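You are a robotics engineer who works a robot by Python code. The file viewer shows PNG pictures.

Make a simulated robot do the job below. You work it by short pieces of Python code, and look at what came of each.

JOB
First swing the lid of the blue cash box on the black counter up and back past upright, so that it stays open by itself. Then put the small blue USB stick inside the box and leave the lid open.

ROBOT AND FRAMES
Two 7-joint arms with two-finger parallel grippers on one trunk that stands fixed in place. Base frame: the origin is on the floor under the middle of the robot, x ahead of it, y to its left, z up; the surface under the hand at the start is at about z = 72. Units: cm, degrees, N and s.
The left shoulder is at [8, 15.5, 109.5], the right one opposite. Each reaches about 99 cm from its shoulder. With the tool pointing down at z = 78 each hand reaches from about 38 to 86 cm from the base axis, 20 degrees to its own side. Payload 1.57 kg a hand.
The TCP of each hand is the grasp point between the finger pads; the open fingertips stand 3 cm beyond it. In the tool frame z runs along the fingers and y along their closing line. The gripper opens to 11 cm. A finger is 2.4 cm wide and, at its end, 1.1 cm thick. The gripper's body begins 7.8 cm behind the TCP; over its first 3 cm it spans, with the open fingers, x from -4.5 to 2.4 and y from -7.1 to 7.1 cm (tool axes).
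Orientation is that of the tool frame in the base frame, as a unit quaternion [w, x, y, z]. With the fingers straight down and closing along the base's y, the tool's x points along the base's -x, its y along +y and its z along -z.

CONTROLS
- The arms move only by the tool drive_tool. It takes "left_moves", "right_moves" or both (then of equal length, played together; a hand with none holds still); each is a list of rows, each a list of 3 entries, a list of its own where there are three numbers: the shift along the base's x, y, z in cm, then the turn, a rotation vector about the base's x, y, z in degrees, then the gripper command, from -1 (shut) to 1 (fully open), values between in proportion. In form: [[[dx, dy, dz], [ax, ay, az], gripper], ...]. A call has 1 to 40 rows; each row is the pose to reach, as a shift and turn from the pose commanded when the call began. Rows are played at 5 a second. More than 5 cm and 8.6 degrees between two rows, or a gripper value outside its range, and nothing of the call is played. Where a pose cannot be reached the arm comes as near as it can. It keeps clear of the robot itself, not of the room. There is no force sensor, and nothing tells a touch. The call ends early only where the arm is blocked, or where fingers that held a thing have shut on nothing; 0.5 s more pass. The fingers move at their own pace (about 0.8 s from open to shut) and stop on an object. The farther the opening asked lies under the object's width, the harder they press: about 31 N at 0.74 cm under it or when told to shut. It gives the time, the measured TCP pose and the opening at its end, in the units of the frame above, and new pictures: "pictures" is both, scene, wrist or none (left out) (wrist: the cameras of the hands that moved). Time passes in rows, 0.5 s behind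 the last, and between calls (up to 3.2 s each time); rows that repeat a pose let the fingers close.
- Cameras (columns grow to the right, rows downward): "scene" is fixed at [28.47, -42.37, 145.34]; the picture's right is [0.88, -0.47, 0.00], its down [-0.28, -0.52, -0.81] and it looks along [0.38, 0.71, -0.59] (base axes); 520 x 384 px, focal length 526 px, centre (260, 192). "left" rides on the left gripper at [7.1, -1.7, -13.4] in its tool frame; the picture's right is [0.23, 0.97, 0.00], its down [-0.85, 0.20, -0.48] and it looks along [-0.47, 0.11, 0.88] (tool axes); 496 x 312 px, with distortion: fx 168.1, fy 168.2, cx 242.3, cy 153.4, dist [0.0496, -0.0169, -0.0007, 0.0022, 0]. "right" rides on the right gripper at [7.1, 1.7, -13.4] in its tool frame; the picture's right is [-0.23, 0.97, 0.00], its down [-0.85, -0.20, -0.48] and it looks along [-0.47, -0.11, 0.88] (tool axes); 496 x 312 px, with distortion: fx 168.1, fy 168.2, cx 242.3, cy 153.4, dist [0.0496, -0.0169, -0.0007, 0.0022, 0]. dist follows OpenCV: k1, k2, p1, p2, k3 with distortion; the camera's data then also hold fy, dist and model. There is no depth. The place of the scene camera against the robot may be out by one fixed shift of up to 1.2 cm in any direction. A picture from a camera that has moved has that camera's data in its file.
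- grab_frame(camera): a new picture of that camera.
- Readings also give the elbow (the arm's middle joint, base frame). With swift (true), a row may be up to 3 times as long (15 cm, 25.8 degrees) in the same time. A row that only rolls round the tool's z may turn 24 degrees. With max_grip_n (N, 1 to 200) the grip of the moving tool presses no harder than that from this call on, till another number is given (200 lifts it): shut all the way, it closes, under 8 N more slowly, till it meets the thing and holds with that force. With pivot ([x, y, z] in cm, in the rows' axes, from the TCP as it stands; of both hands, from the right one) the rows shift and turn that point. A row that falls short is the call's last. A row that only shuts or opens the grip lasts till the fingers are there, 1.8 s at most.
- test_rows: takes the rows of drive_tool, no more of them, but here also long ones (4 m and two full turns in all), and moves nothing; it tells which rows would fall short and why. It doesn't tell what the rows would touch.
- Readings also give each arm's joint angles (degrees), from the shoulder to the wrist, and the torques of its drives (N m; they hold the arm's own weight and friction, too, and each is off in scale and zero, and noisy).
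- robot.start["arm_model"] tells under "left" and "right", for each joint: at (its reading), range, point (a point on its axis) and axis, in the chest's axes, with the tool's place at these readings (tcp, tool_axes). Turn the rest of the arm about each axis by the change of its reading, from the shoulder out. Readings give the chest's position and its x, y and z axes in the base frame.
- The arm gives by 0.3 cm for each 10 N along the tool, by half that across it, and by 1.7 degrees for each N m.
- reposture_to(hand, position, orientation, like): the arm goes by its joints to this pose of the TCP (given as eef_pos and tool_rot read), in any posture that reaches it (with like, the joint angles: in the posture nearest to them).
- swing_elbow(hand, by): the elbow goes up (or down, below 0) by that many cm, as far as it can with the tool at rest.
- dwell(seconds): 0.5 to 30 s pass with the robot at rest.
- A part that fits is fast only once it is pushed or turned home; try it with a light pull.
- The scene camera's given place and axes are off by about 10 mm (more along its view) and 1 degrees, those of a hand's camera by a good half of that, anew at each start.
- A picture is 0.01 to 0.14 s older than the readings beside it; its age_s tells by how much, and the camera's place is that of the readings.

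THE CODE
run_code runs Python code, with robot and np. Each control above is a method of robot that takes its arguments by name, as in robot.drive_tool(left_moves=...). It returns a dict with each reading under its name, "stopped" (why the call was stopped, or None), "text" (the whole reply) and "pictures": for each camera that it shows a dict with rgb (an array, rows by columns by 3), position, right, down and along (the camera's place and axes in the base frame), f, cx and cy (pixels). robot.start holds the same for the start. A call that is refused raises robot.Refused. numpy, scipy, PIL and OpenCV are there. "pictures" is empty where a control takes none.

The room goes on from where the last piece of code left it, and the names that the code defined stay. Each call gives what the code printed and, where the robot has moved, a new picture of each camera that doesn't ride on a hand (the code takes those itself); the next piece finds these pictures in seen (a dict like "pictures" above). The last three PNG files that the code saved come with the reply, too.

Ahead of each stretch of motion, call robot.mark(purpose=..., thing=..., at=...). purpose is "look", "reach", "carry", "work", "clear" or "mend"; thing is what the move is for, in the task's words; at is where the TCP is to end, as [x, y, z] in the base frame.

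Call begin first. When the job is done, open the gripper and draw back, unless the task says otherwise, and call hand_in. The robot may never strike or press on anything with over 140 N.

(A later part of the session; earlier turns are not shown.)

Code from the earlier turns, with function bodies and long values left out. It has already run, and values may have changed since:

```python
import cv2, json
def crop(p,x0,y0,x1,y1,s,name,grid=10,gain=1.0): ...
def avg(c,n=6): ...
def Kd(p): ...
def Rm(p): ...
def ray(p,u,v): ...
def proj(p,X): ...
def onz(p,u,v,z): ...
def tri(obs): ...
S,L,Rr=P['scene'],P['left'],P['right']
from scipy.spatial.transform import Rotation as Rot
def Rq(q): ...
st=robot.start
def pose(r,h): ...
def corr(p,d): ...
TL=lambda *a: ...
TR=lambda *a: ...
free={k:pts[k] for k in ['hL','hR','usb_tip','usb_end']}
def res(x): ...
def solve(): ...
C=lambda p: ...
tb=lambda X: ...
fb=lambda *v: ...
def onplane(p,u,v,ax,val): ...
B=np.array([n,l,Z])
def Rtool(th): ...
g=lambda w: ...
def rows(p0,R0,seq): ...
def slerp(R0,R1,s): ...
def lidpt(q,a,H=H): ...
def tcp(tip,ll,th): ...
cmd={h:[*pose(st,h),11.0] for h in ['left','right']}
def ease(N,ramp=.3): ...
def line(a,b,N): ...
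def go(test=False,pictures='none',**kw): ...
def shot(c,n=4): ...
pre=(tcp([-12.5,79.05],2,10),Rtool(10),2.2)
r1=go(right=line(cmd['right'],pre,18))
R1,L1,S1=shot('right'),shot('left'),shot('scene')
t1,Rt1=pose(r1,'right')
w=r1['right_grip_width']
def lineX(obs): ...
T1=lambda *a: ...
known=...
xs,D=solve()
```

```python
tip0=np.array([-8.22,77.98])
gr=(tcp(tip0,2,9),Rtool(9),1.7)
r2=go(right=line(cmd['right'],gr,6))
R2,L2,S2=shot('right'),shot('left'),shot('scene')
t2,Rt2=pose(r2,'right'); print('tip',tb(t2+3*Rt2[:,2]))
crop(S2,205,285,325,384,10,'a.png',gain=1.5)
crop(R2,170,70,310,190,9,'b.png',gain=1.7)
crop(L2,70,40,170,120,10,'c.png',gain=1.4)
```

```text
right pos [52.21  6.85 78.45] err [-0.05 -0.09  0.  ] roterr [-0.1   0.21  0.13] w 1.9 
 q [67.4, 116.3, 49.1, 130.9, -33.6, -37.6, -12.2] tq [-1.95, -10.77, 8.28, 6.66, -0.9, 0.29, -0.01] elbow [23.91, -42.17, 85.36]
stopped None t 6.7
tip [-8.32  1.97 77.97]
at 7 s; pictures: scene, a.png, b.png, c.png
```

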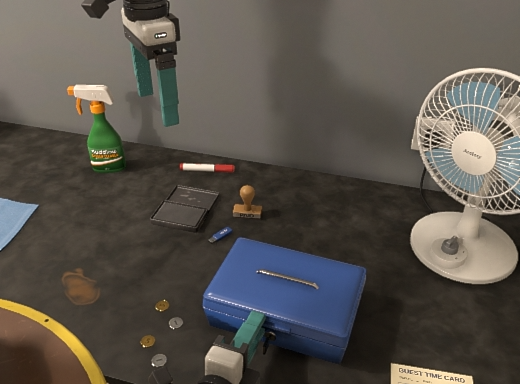

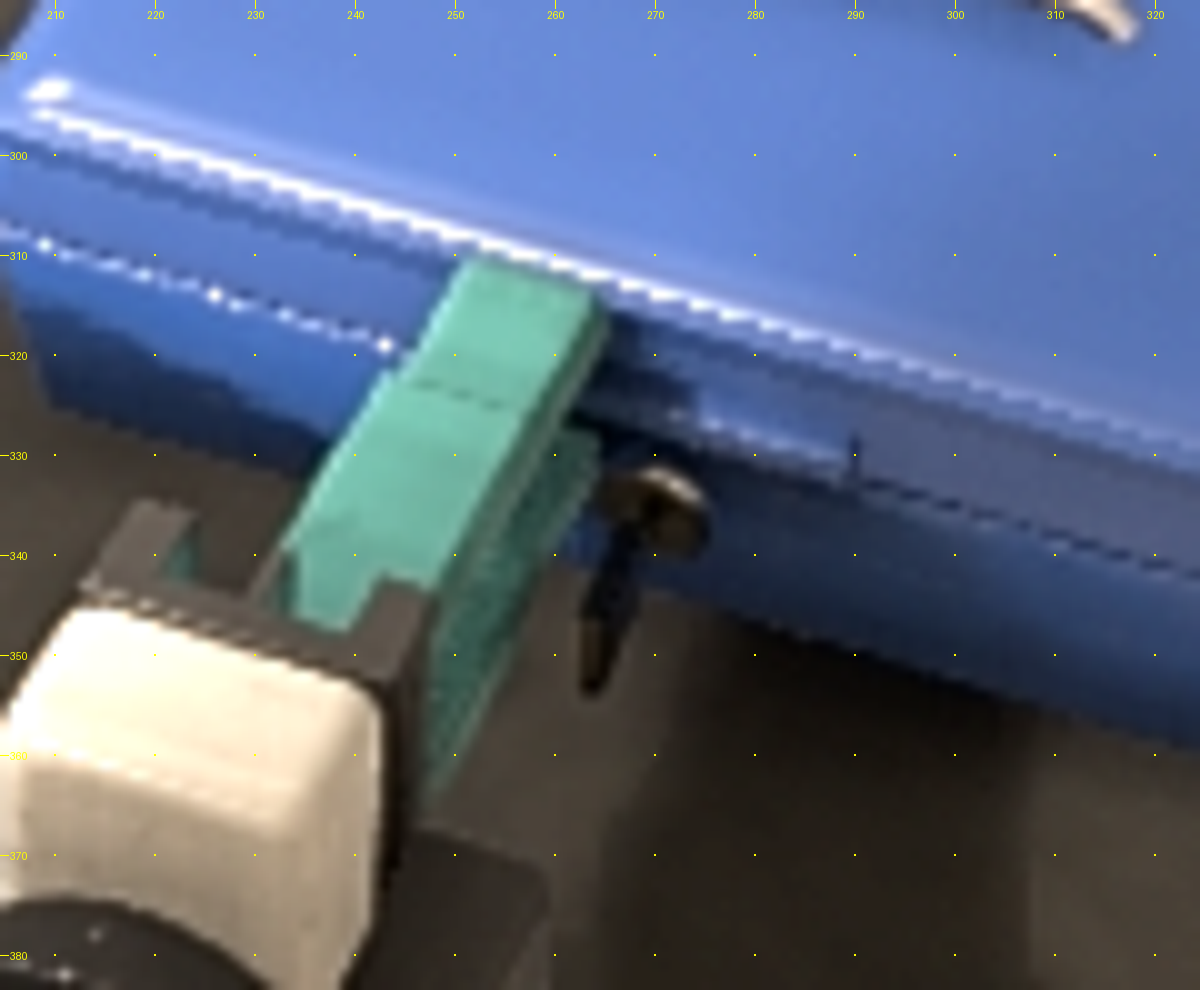

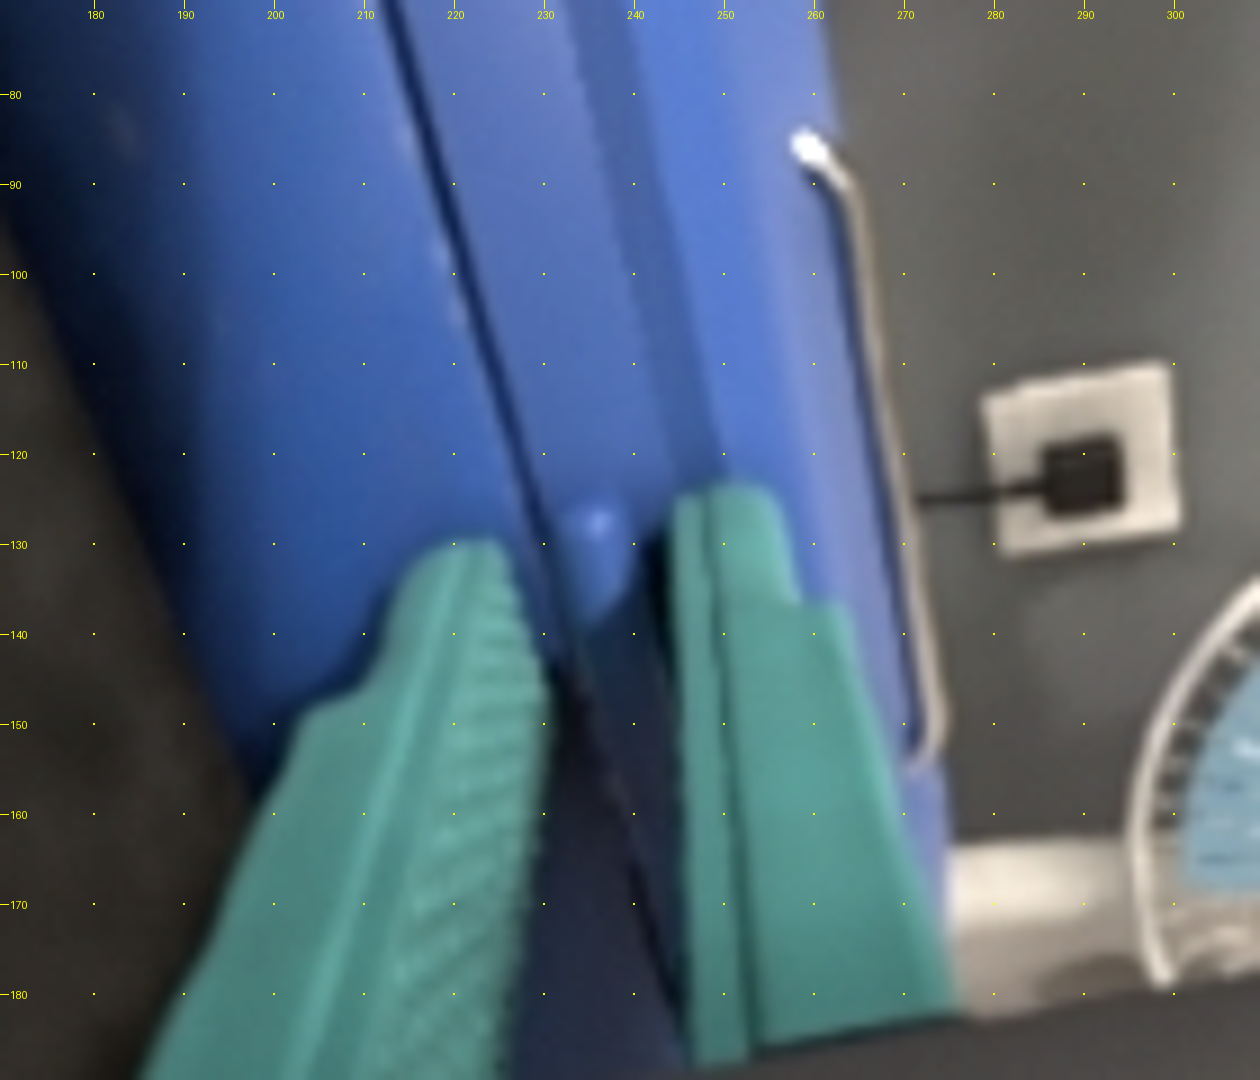

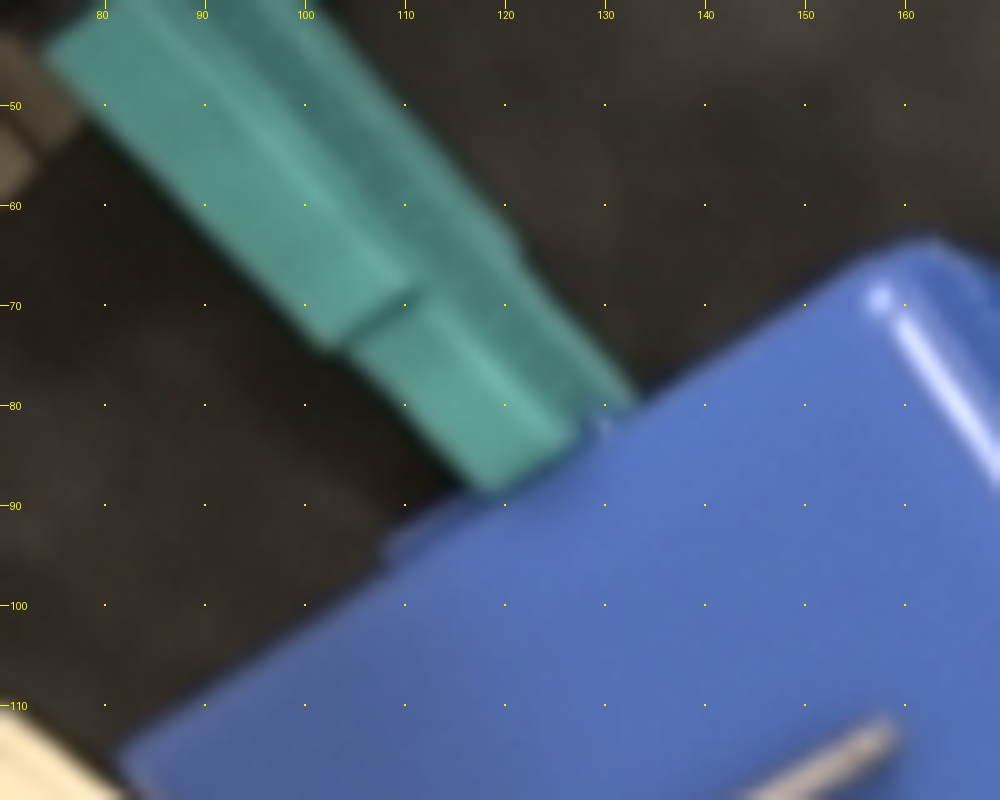

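```python
tip0=np.array([-8.02,77.97])
r3=go(right=[(tcp(tip0,2,9),Rtool(9),1.7),(tcp(tip0,2,9),Rtool(9),0)])
R3,L3,S3=shot('right'),shot('left'),shot('scene')
t3,Rt3=pose(r3,'right'); print('tip',tb(t3+3*Rt3[:,2]))
def shift(a,b,x0,y0,x1,y1):
    A=cv2.cvtColor(a['rgb'],cv2.COLOR_RGB2GRAY).astype(np.float32)[y0:y1,x0:x1];Bb=cv2.cvtColor(b['rgb'],cv2.COLOR_RGB2GRAY).astype(np.float32)[y0:y1,x0:x1]
    return cv2.findTransformECC(A,Bb,np.eye(2,3,dtype=np.float32),cv2.MOTION_TRANSLATION)[1][:,2]
print('box shift px',shift(S,S2,230,230,375,300),shift(S,S3,230,230,375,300))
crop(S3,205,285,325,384,10,'a.png',gain=1.5)
crop(R3,170,70,310,190,9,'b.png',gain=1.7)
```

```text
right pos [52.36  6.95 78.57] err [-0.05 -0.12  0.13] roterr [0.09 0.03 0.09] w 0.85 
 q [66.3, 115.6, 48.9, 130.7, -34.8, -38.3, -10.2] tq [-1.17, -10.89, 8.79, 6.87, -1.17, 0.11, -0.04] elbow [24.24, -42.47, 85.55]
stopped None t 7.5
tip [-8.14  1.94 78.1 ]
box shift px [ 0.16 -0.05] [ 0.2  -0.15]
at 8 s; pictures: scene, a.png, b.png
```

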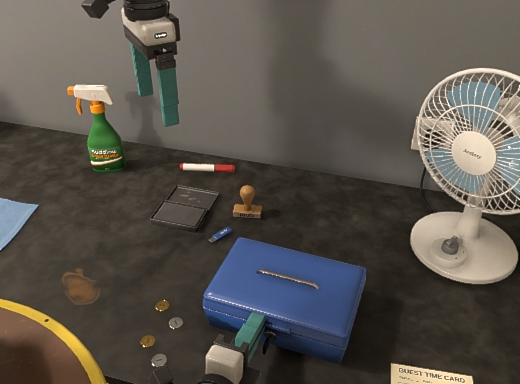

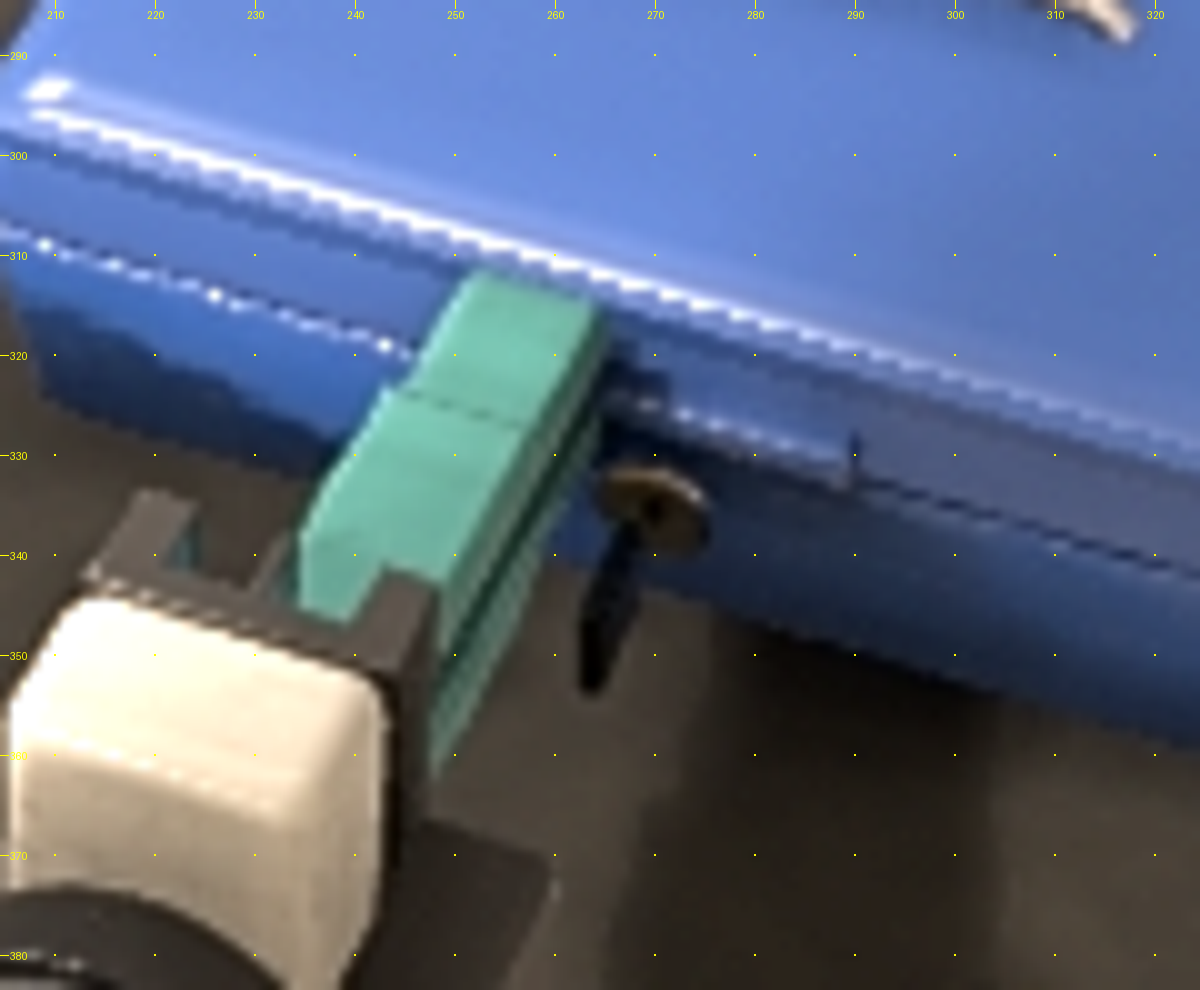

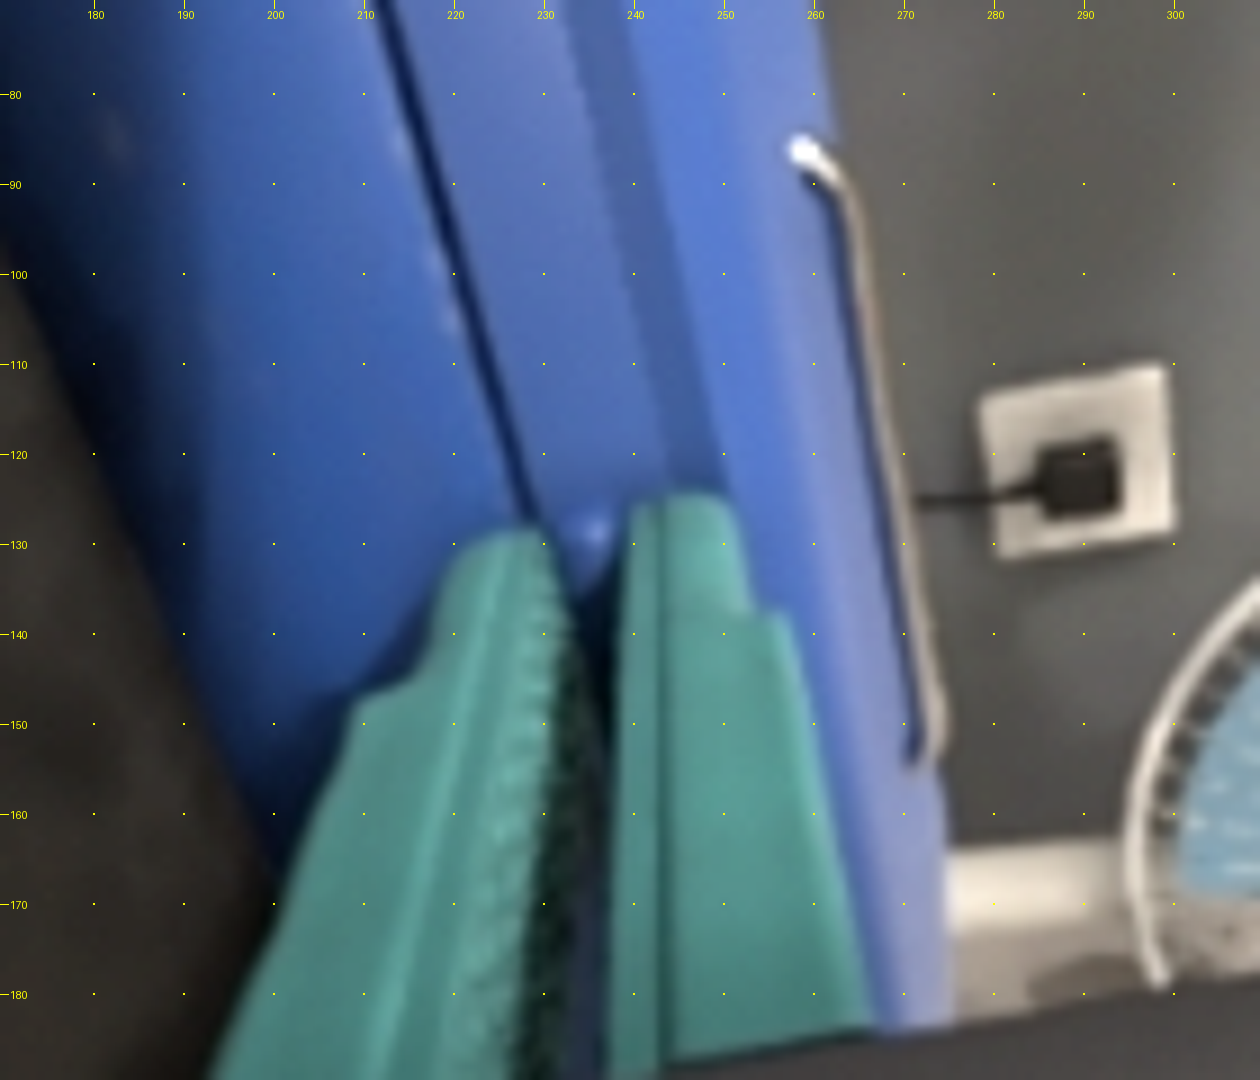

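```python
H=np.array([8.15,77.3]); tip0=np.array([-8.05,78.05])
pit=lambda a: a+np.interp(a,[0,35,70,96],[9,2,0,-7])
def lp(a,w=0): return (tcp(lidpt(tip0,a,H),2,pit(a)),Rtool(pit(a)),w)
go(test=True,right=[lp(a) for a in np.linspace(4,96,24)])
robot.mark(purpose='work',thing='lid of the blue cash box',at=lp(96)[0].tolist())
r4=go(right=[lp(35*s) for s in ease(11)])
R4,L4,S4=shot('right'),shot('left'),shot('scene')
crop(S4,180,200,390,384,6,'a.png',gain=1.5)
crop(R4,0,0,496,312,3,'b.png',grid=0,gain=1.5)
crop(L4,60,40,220,170,8,'c.png',gain=1.4)
```

```text
TEST every row is in reach
right pos [55.02  9.46 89.19] err [-0.34 -0.16  0.18] roterr [-0.19  0.03 -0.12] w 0.81 
 q [36.7, 76.0, 67.4, 136.6, 28.7, -54.6, -6.0] tq [-2.65, -17.22, 9.42, -1.57, -1.22, 0.22, 0.02] elbow [40.69, -36.48, 114.24]
stopped None t 10.1
at 10 s; pictures: scene, a.png, b.png, c.png
```

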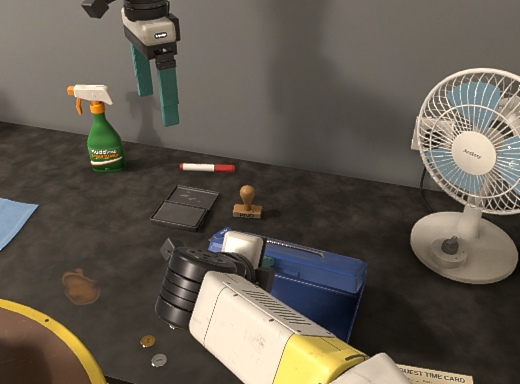

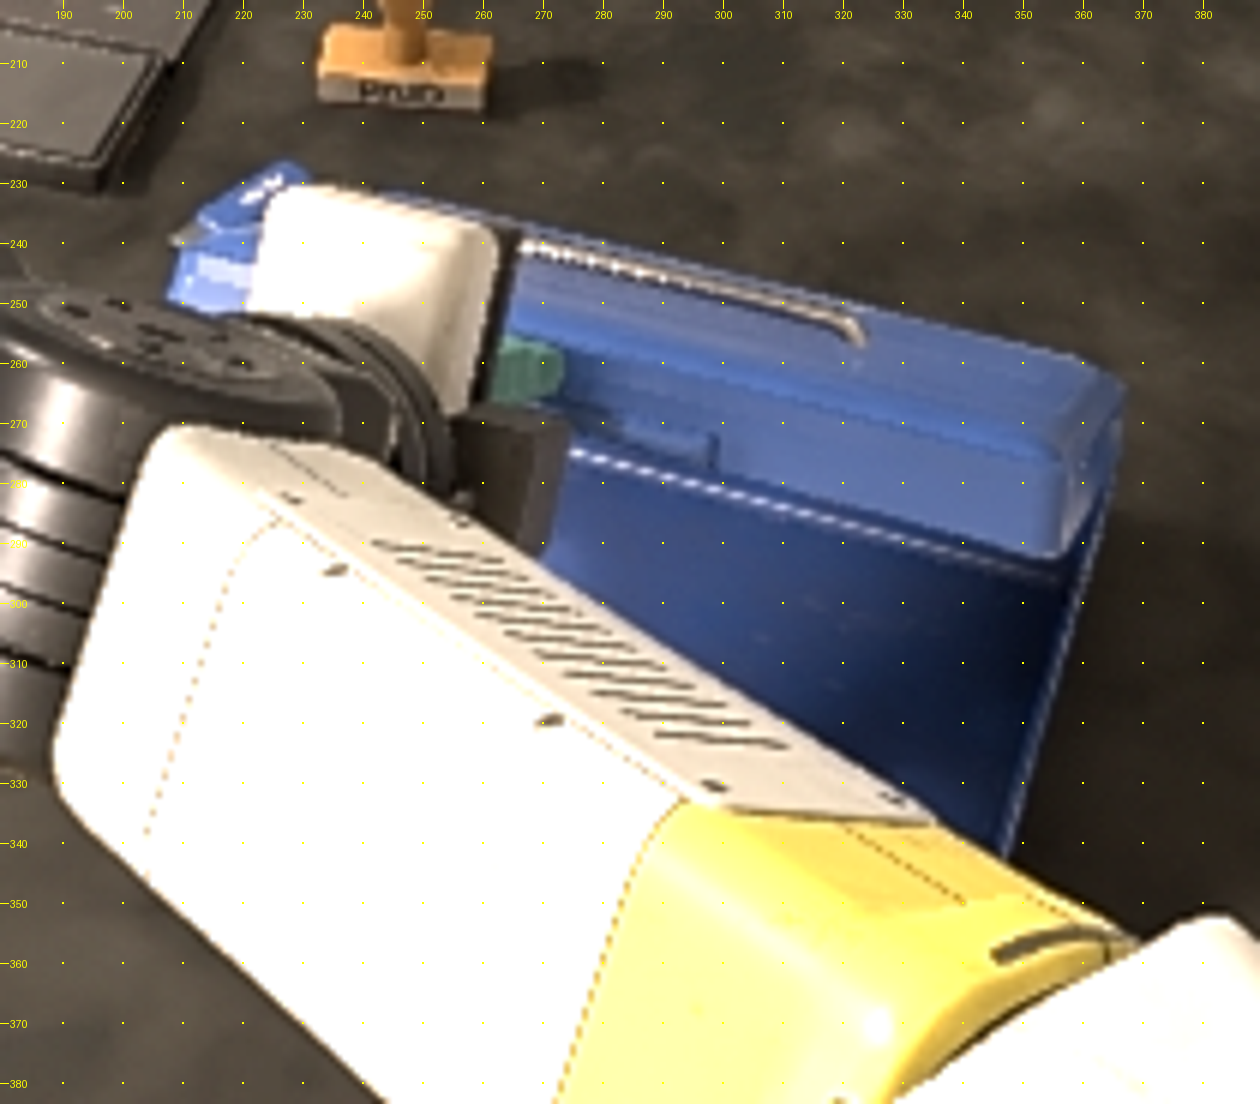

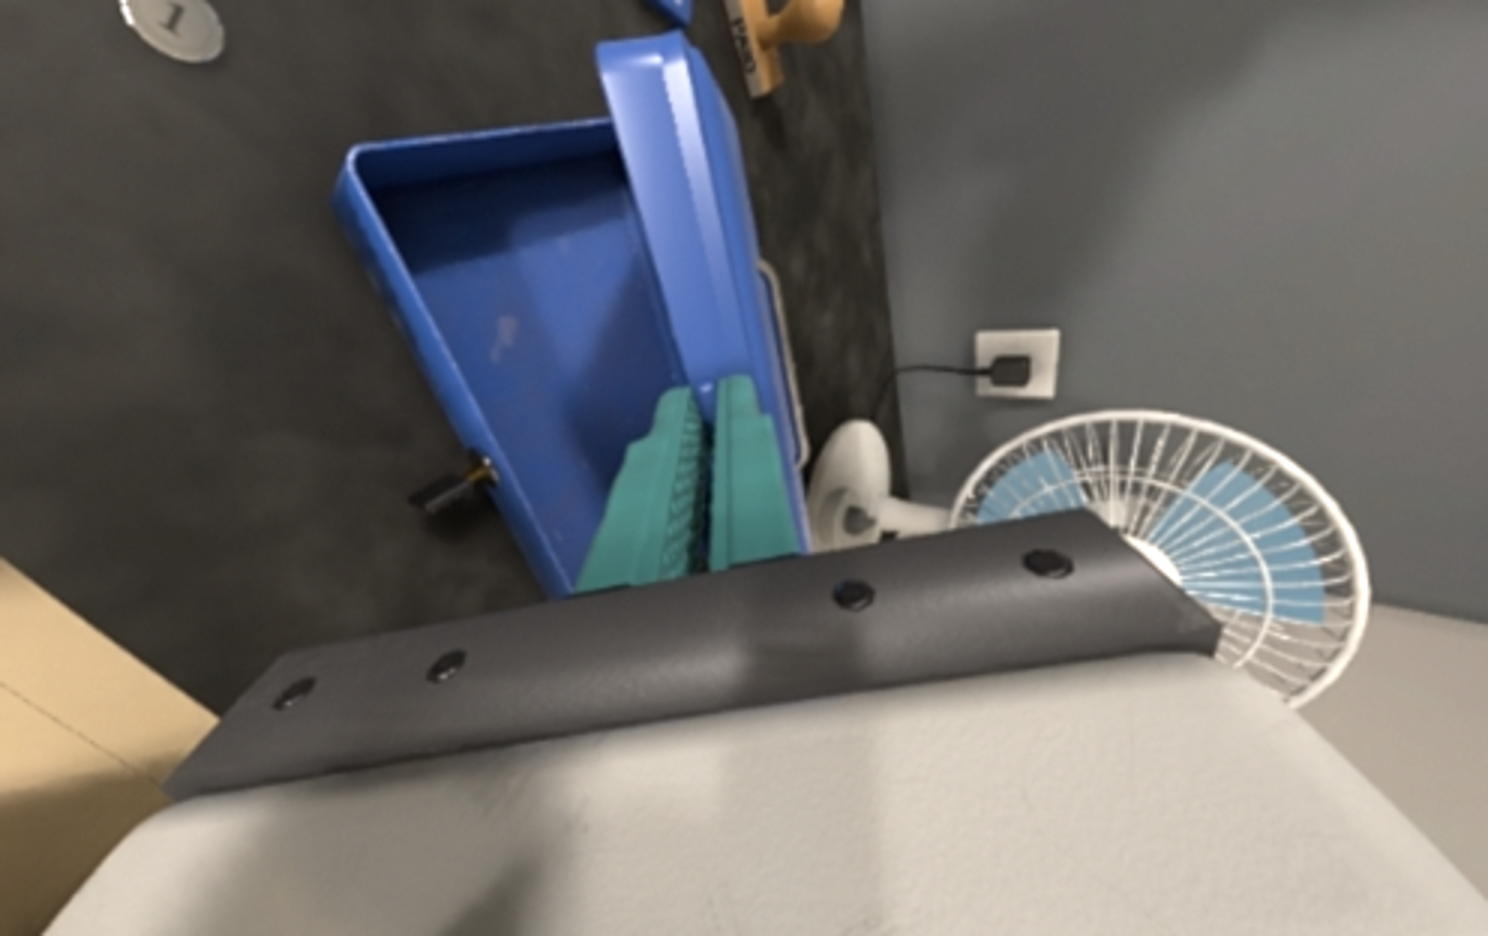

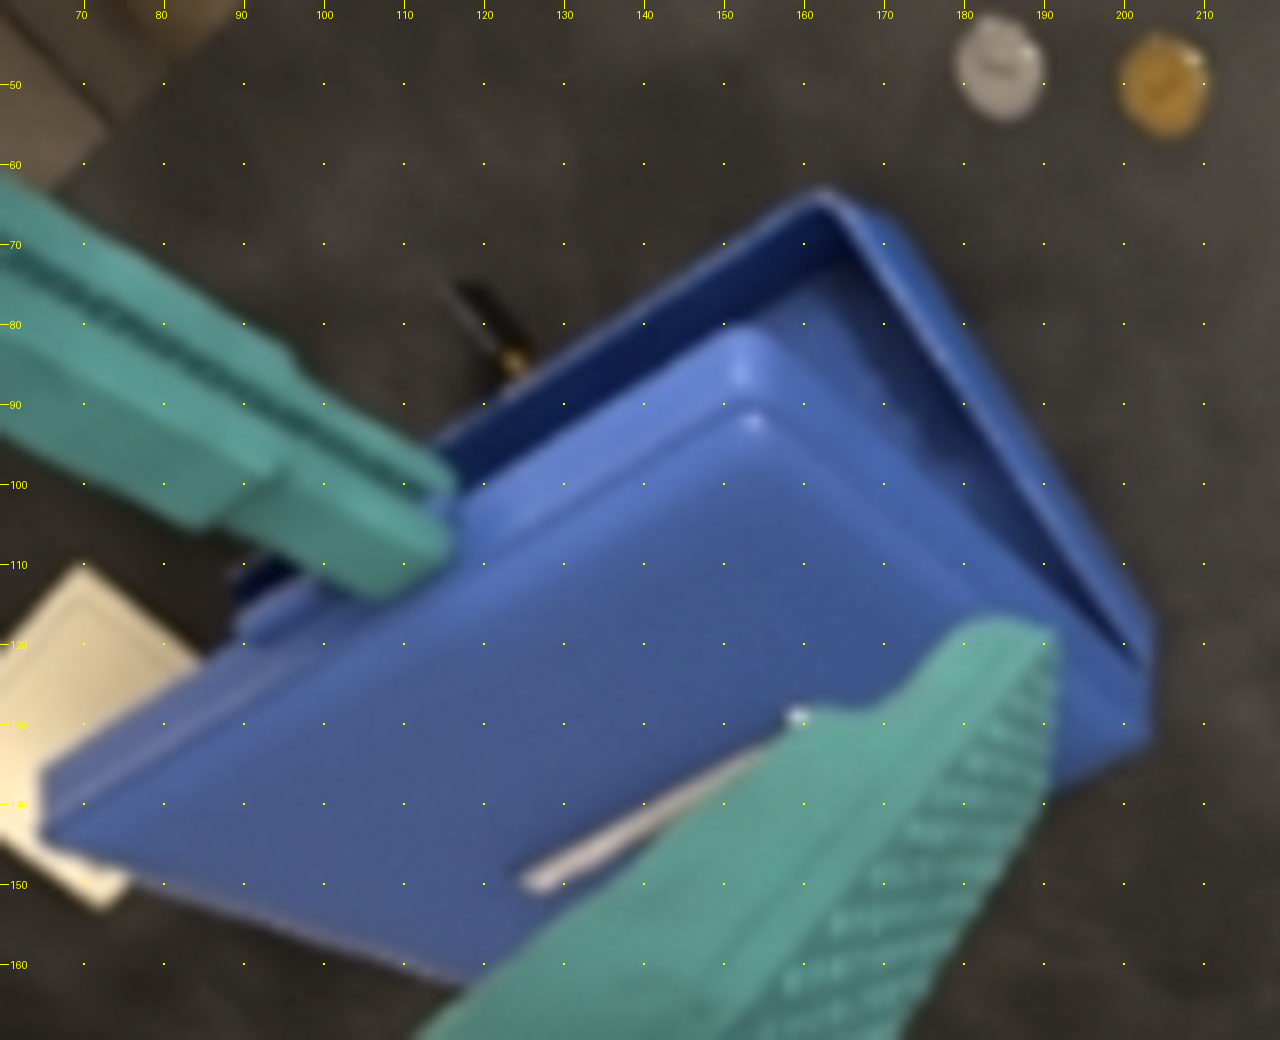

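```python
t4,Rt4=pose(r4,'right'); print('tip',tb(t4+3*Rt4[:,2]))
print('key shift L',shift(L,L4,112,70,124,80),'side',shift(L,L4,168,62,180,76),'coin',shift(L,L4,175,38,215,60))
print('hR',tb(tri([(C(S4),322.7,256.5),(C(L4),125.3,149.7)])[0]))
print('lip root',onplane(C(S),290.2,327.7,1,-3.4),onplane(C(S4),298.6,271.7,1,-3.4))
for Hh in ([8.15,77.3],[8.4,77.4],[8.4,77.7],[8.7,77.6]):
    Hh=np.array(Hh); print(Hh,[ (proj(C(S4),fb(q[0],-3.4,q[1]))[0]) for q in [lidpt([-8.03,78.35],34.6,Hh)]], lidpt([0.04,80.21],34.6,Hh),lidpt([-8.14,78.1],34.6,Hh))
crop(R4,170,70,310,190,9,'b.png',gain=1.7)
crop(L4,170,95,220,145,20,'c.png',gain=1.8,grid=5)
```

```text
tip [-5.06  2.1  87.38]
key shift L [0.62 0.72] side [1.33 0.28] coin [0.16 0.32]
hR [ 3.27 -5.31 84.64]
lip root [-8.13 -3.4  78.46] [-4.9  -3.4  87.93]
[ 8.15 77.3 ] [array([299.07, 272.98])] [ 3.13 84.3 ] [-4.8  87.21]
[ 8.4 77.4] [array([299.09, 272.29])] [ 3.11 84.46] [-4.82 87.37]
[ 8.4 77.7] [array([298.77, 272.79])] [ 2.94 84.51] [-4.99 87.42]
[ 8.7 77.6] [array([299.03, 271.6 ])] [ 3.05 84.67] [-4.88 87.57]
at 10 s; pictures: b.png, c.png
```

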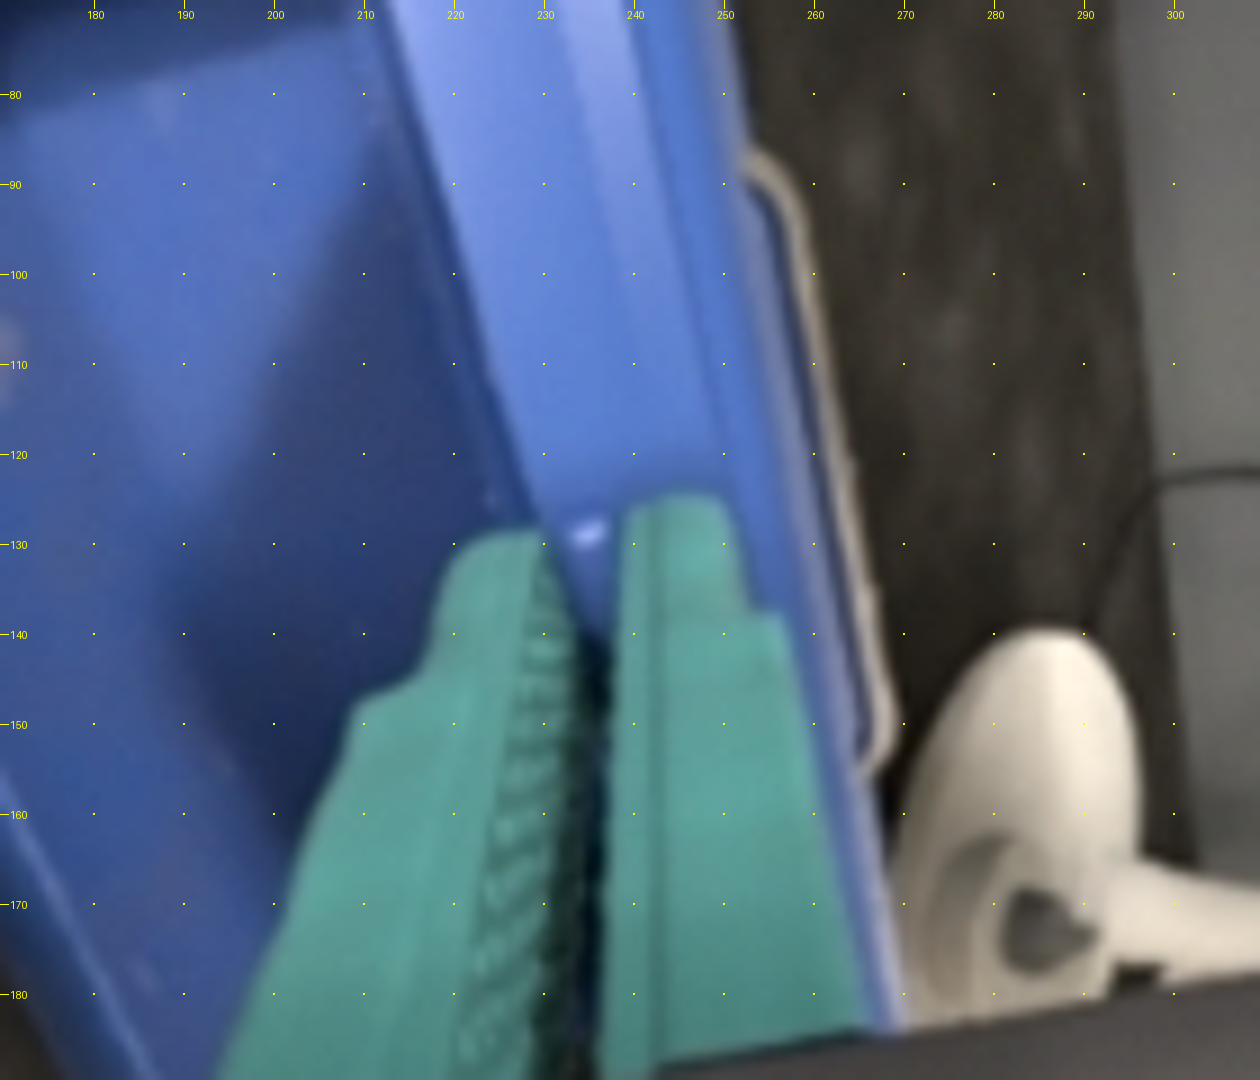

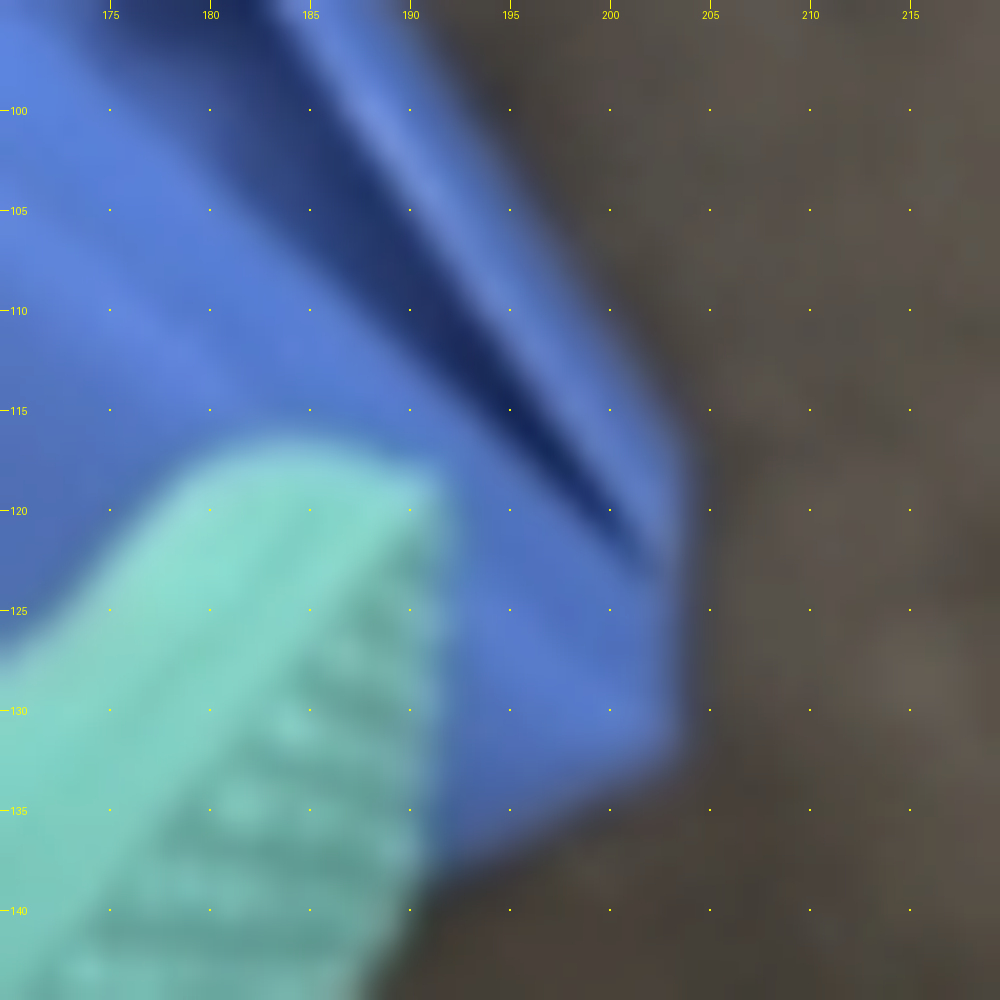

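```python
H=np.array([8.7,77.5]); tip0=np.array([-8.08,78.05])
a0=np.degrees(np.arctan2(87.3-77.5,8.7+4.9)-np.arctan2(.55,16.78)); print(a0)
r5=go(right=[lp(a0+(96-a0)*s) for s in ease(17,.25)])
R5,L5,S5=shot('right'),shot('left'),shot('scene')
t5,Rt5=pose(r5,'right'); print('tip',tb(t5+3*Rt5[:,2]))
crop(S5,160,120,420,384,4,'a.png',gain=1.5)
crop(R5,0,0,496,312,3,'b.png',grid=0,gain=1.5)
crop(L5,60,40,240,200,7,'c.png',gain=1.4)
```

```text
33.89875942839037
right pos [68.86 21.36 97.39] err [-0.18 -0.02  0.26] roterr [-0.49  0.56  0.17] w 0.82 
 q [-14.3, 75.2, 63.3, 43.0, 114.0, -90.5, -78.6] tq [-3.28, -26.66, 5.92, -4.39, -0.43, 0.39, -0.13] elbow [44.27, -4.28, 119.86]
stopped None t 13.8
tip [10.82  2.1  94.39]
at 14 s; pictures: scene, a.png, b.png, c.png
```

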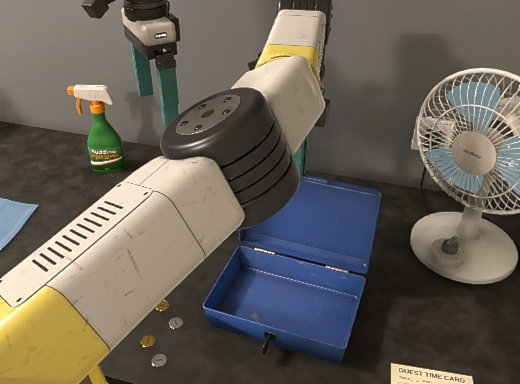

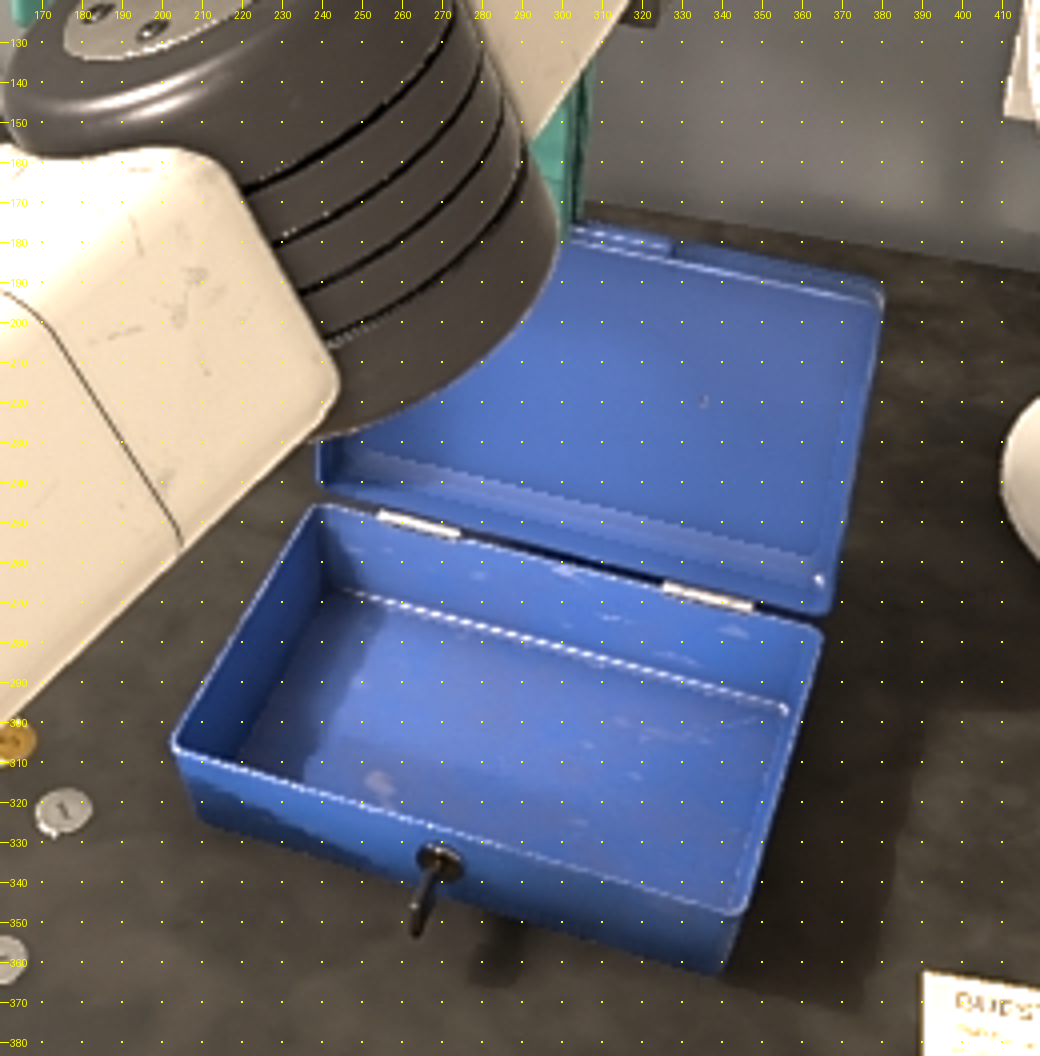

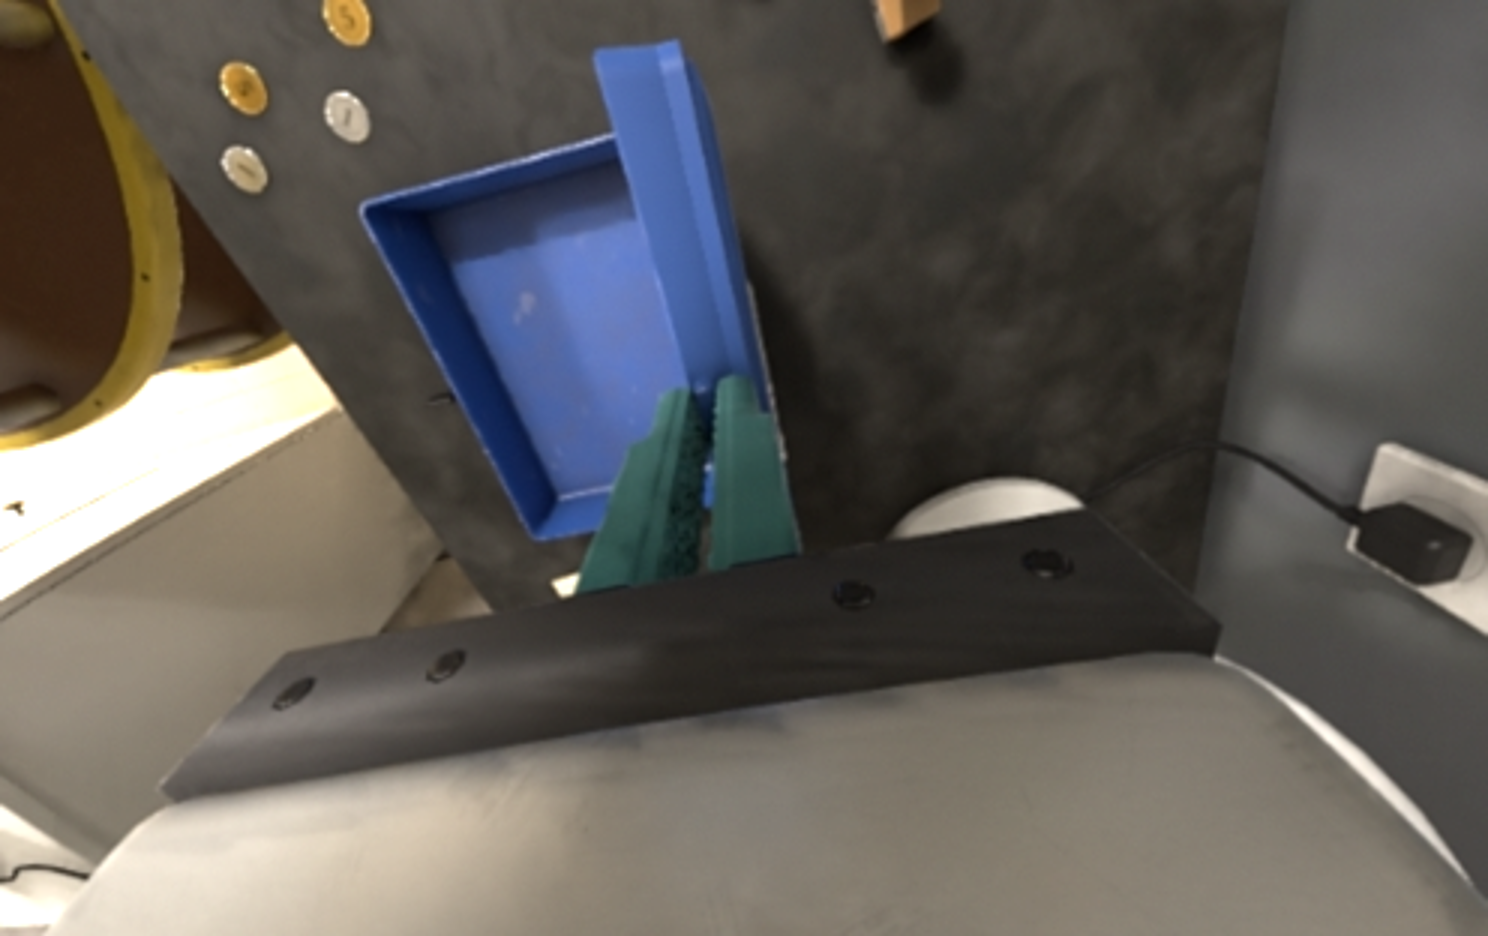

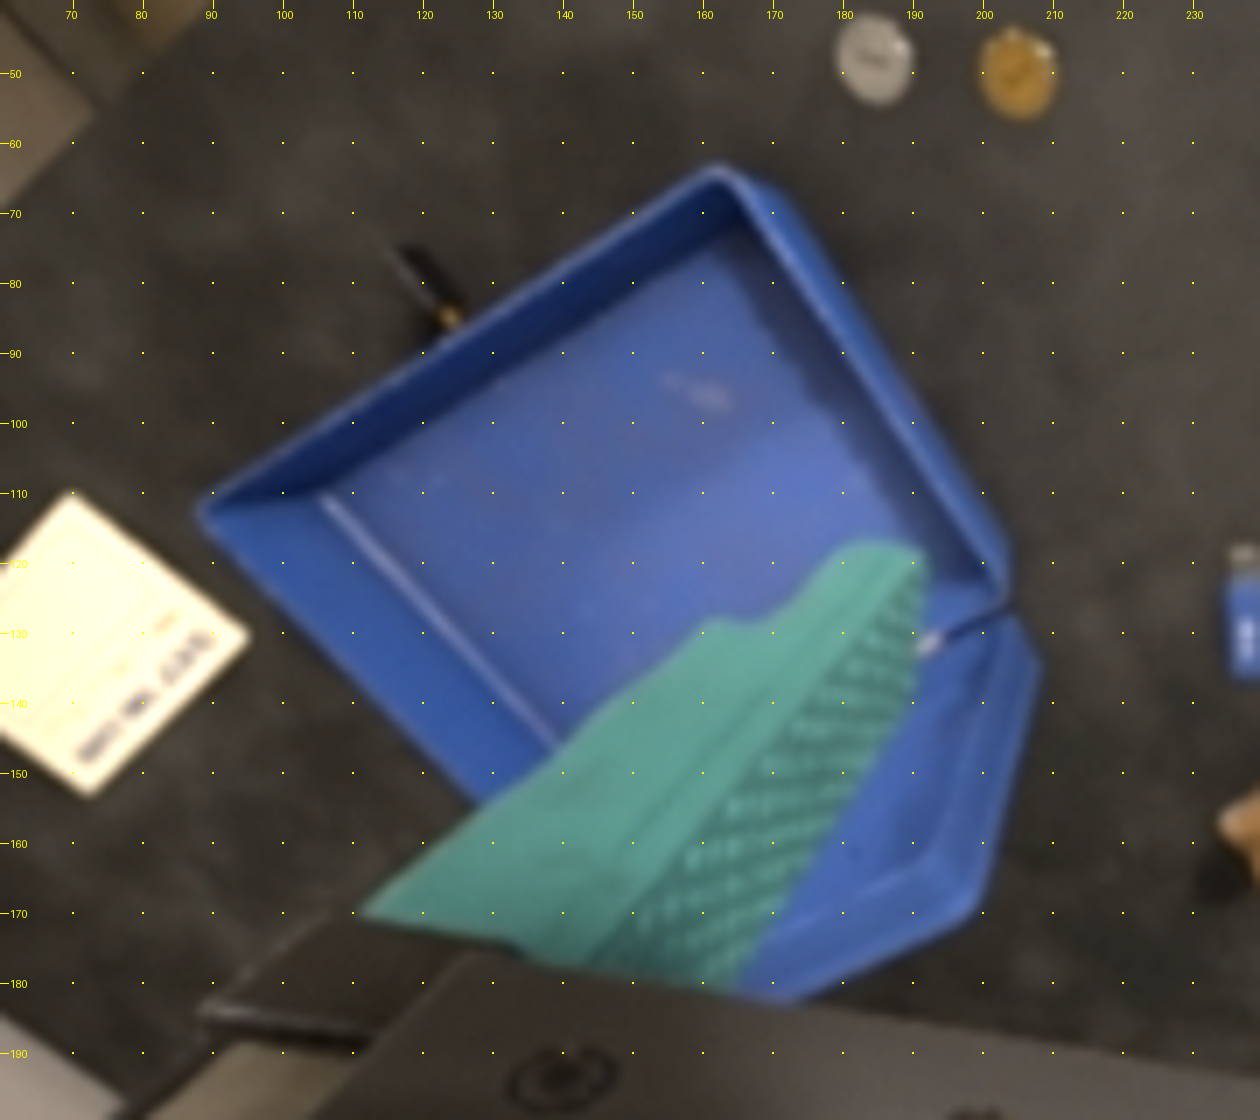

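```python
Rt=Rtool(88); N=11
ws=np.linspace(.8,11,N+1)[1:]; ws=np.r_[ws,11]
seq=[]
for i,wc in enumerate(ws):
    wa=.8 if i==0 else ws[i-1]
    s=(wa-.8)/10.2
    cn=10.85+1.3*s; fn=cn+wa/2; fz=H[1]+np.sqrt(17.2**2-(fn-H[0])**2)
    seq.append((tcp([cn,fz-wa/2*np.cos(np.radians(88))],2.05,88),Rt,wc))
print([tb(s[0]).round(2).tolist() for s in seq])
robot.mark(purpose='work',thing='lid of the blue cash box',at=seq[-1][0].tolist())
r6=go(right=seq)
R6,L6,S6=shot('right'),shot('left'),shot('scene')
crop(S6,160,120,420,384,4,'a.png',gain=1.5)
crop(R6,0,0,496,312,3,'b.png',grid=0,gain=1.5)
crop(L6,60,40,280,200,6,'c.png',gain=1.4)
```

```text
[[10.75, 2.05, 97.49], [10.86, 2.05, 97.38], [10.98, 2.05, 97.25], [11.1, 2.05, 97.09], [11.22, 2.05, 96.91], [11.34, 2.05, 96.71], [11.45, 2.05, 96.49], [11.57, 2.05, 96.24], [11.69, 2.05, 95.97], [11.81, 2.05, 95.68], [11.93, 2.05, 95.35], [12.05, 2.05, 94.99]]
right pos [69.59 22.04 95.09] err [-0.25 -0.09  0.1 ] roterr [-0.28 -0.09  0.01] w 11.0 
 q [-14.2, 76.9, 62.8, 43.1, 112.6, -87.2, -78.4] tq [-4.43, -28.85, 7.7, -4.25, -0.01, -0.06, -0.04] elbow [44.33, -3.96, 118.42]
stopped None t 17.3
at 17 s; pictures: scene, a.png, b.png, c.png
```

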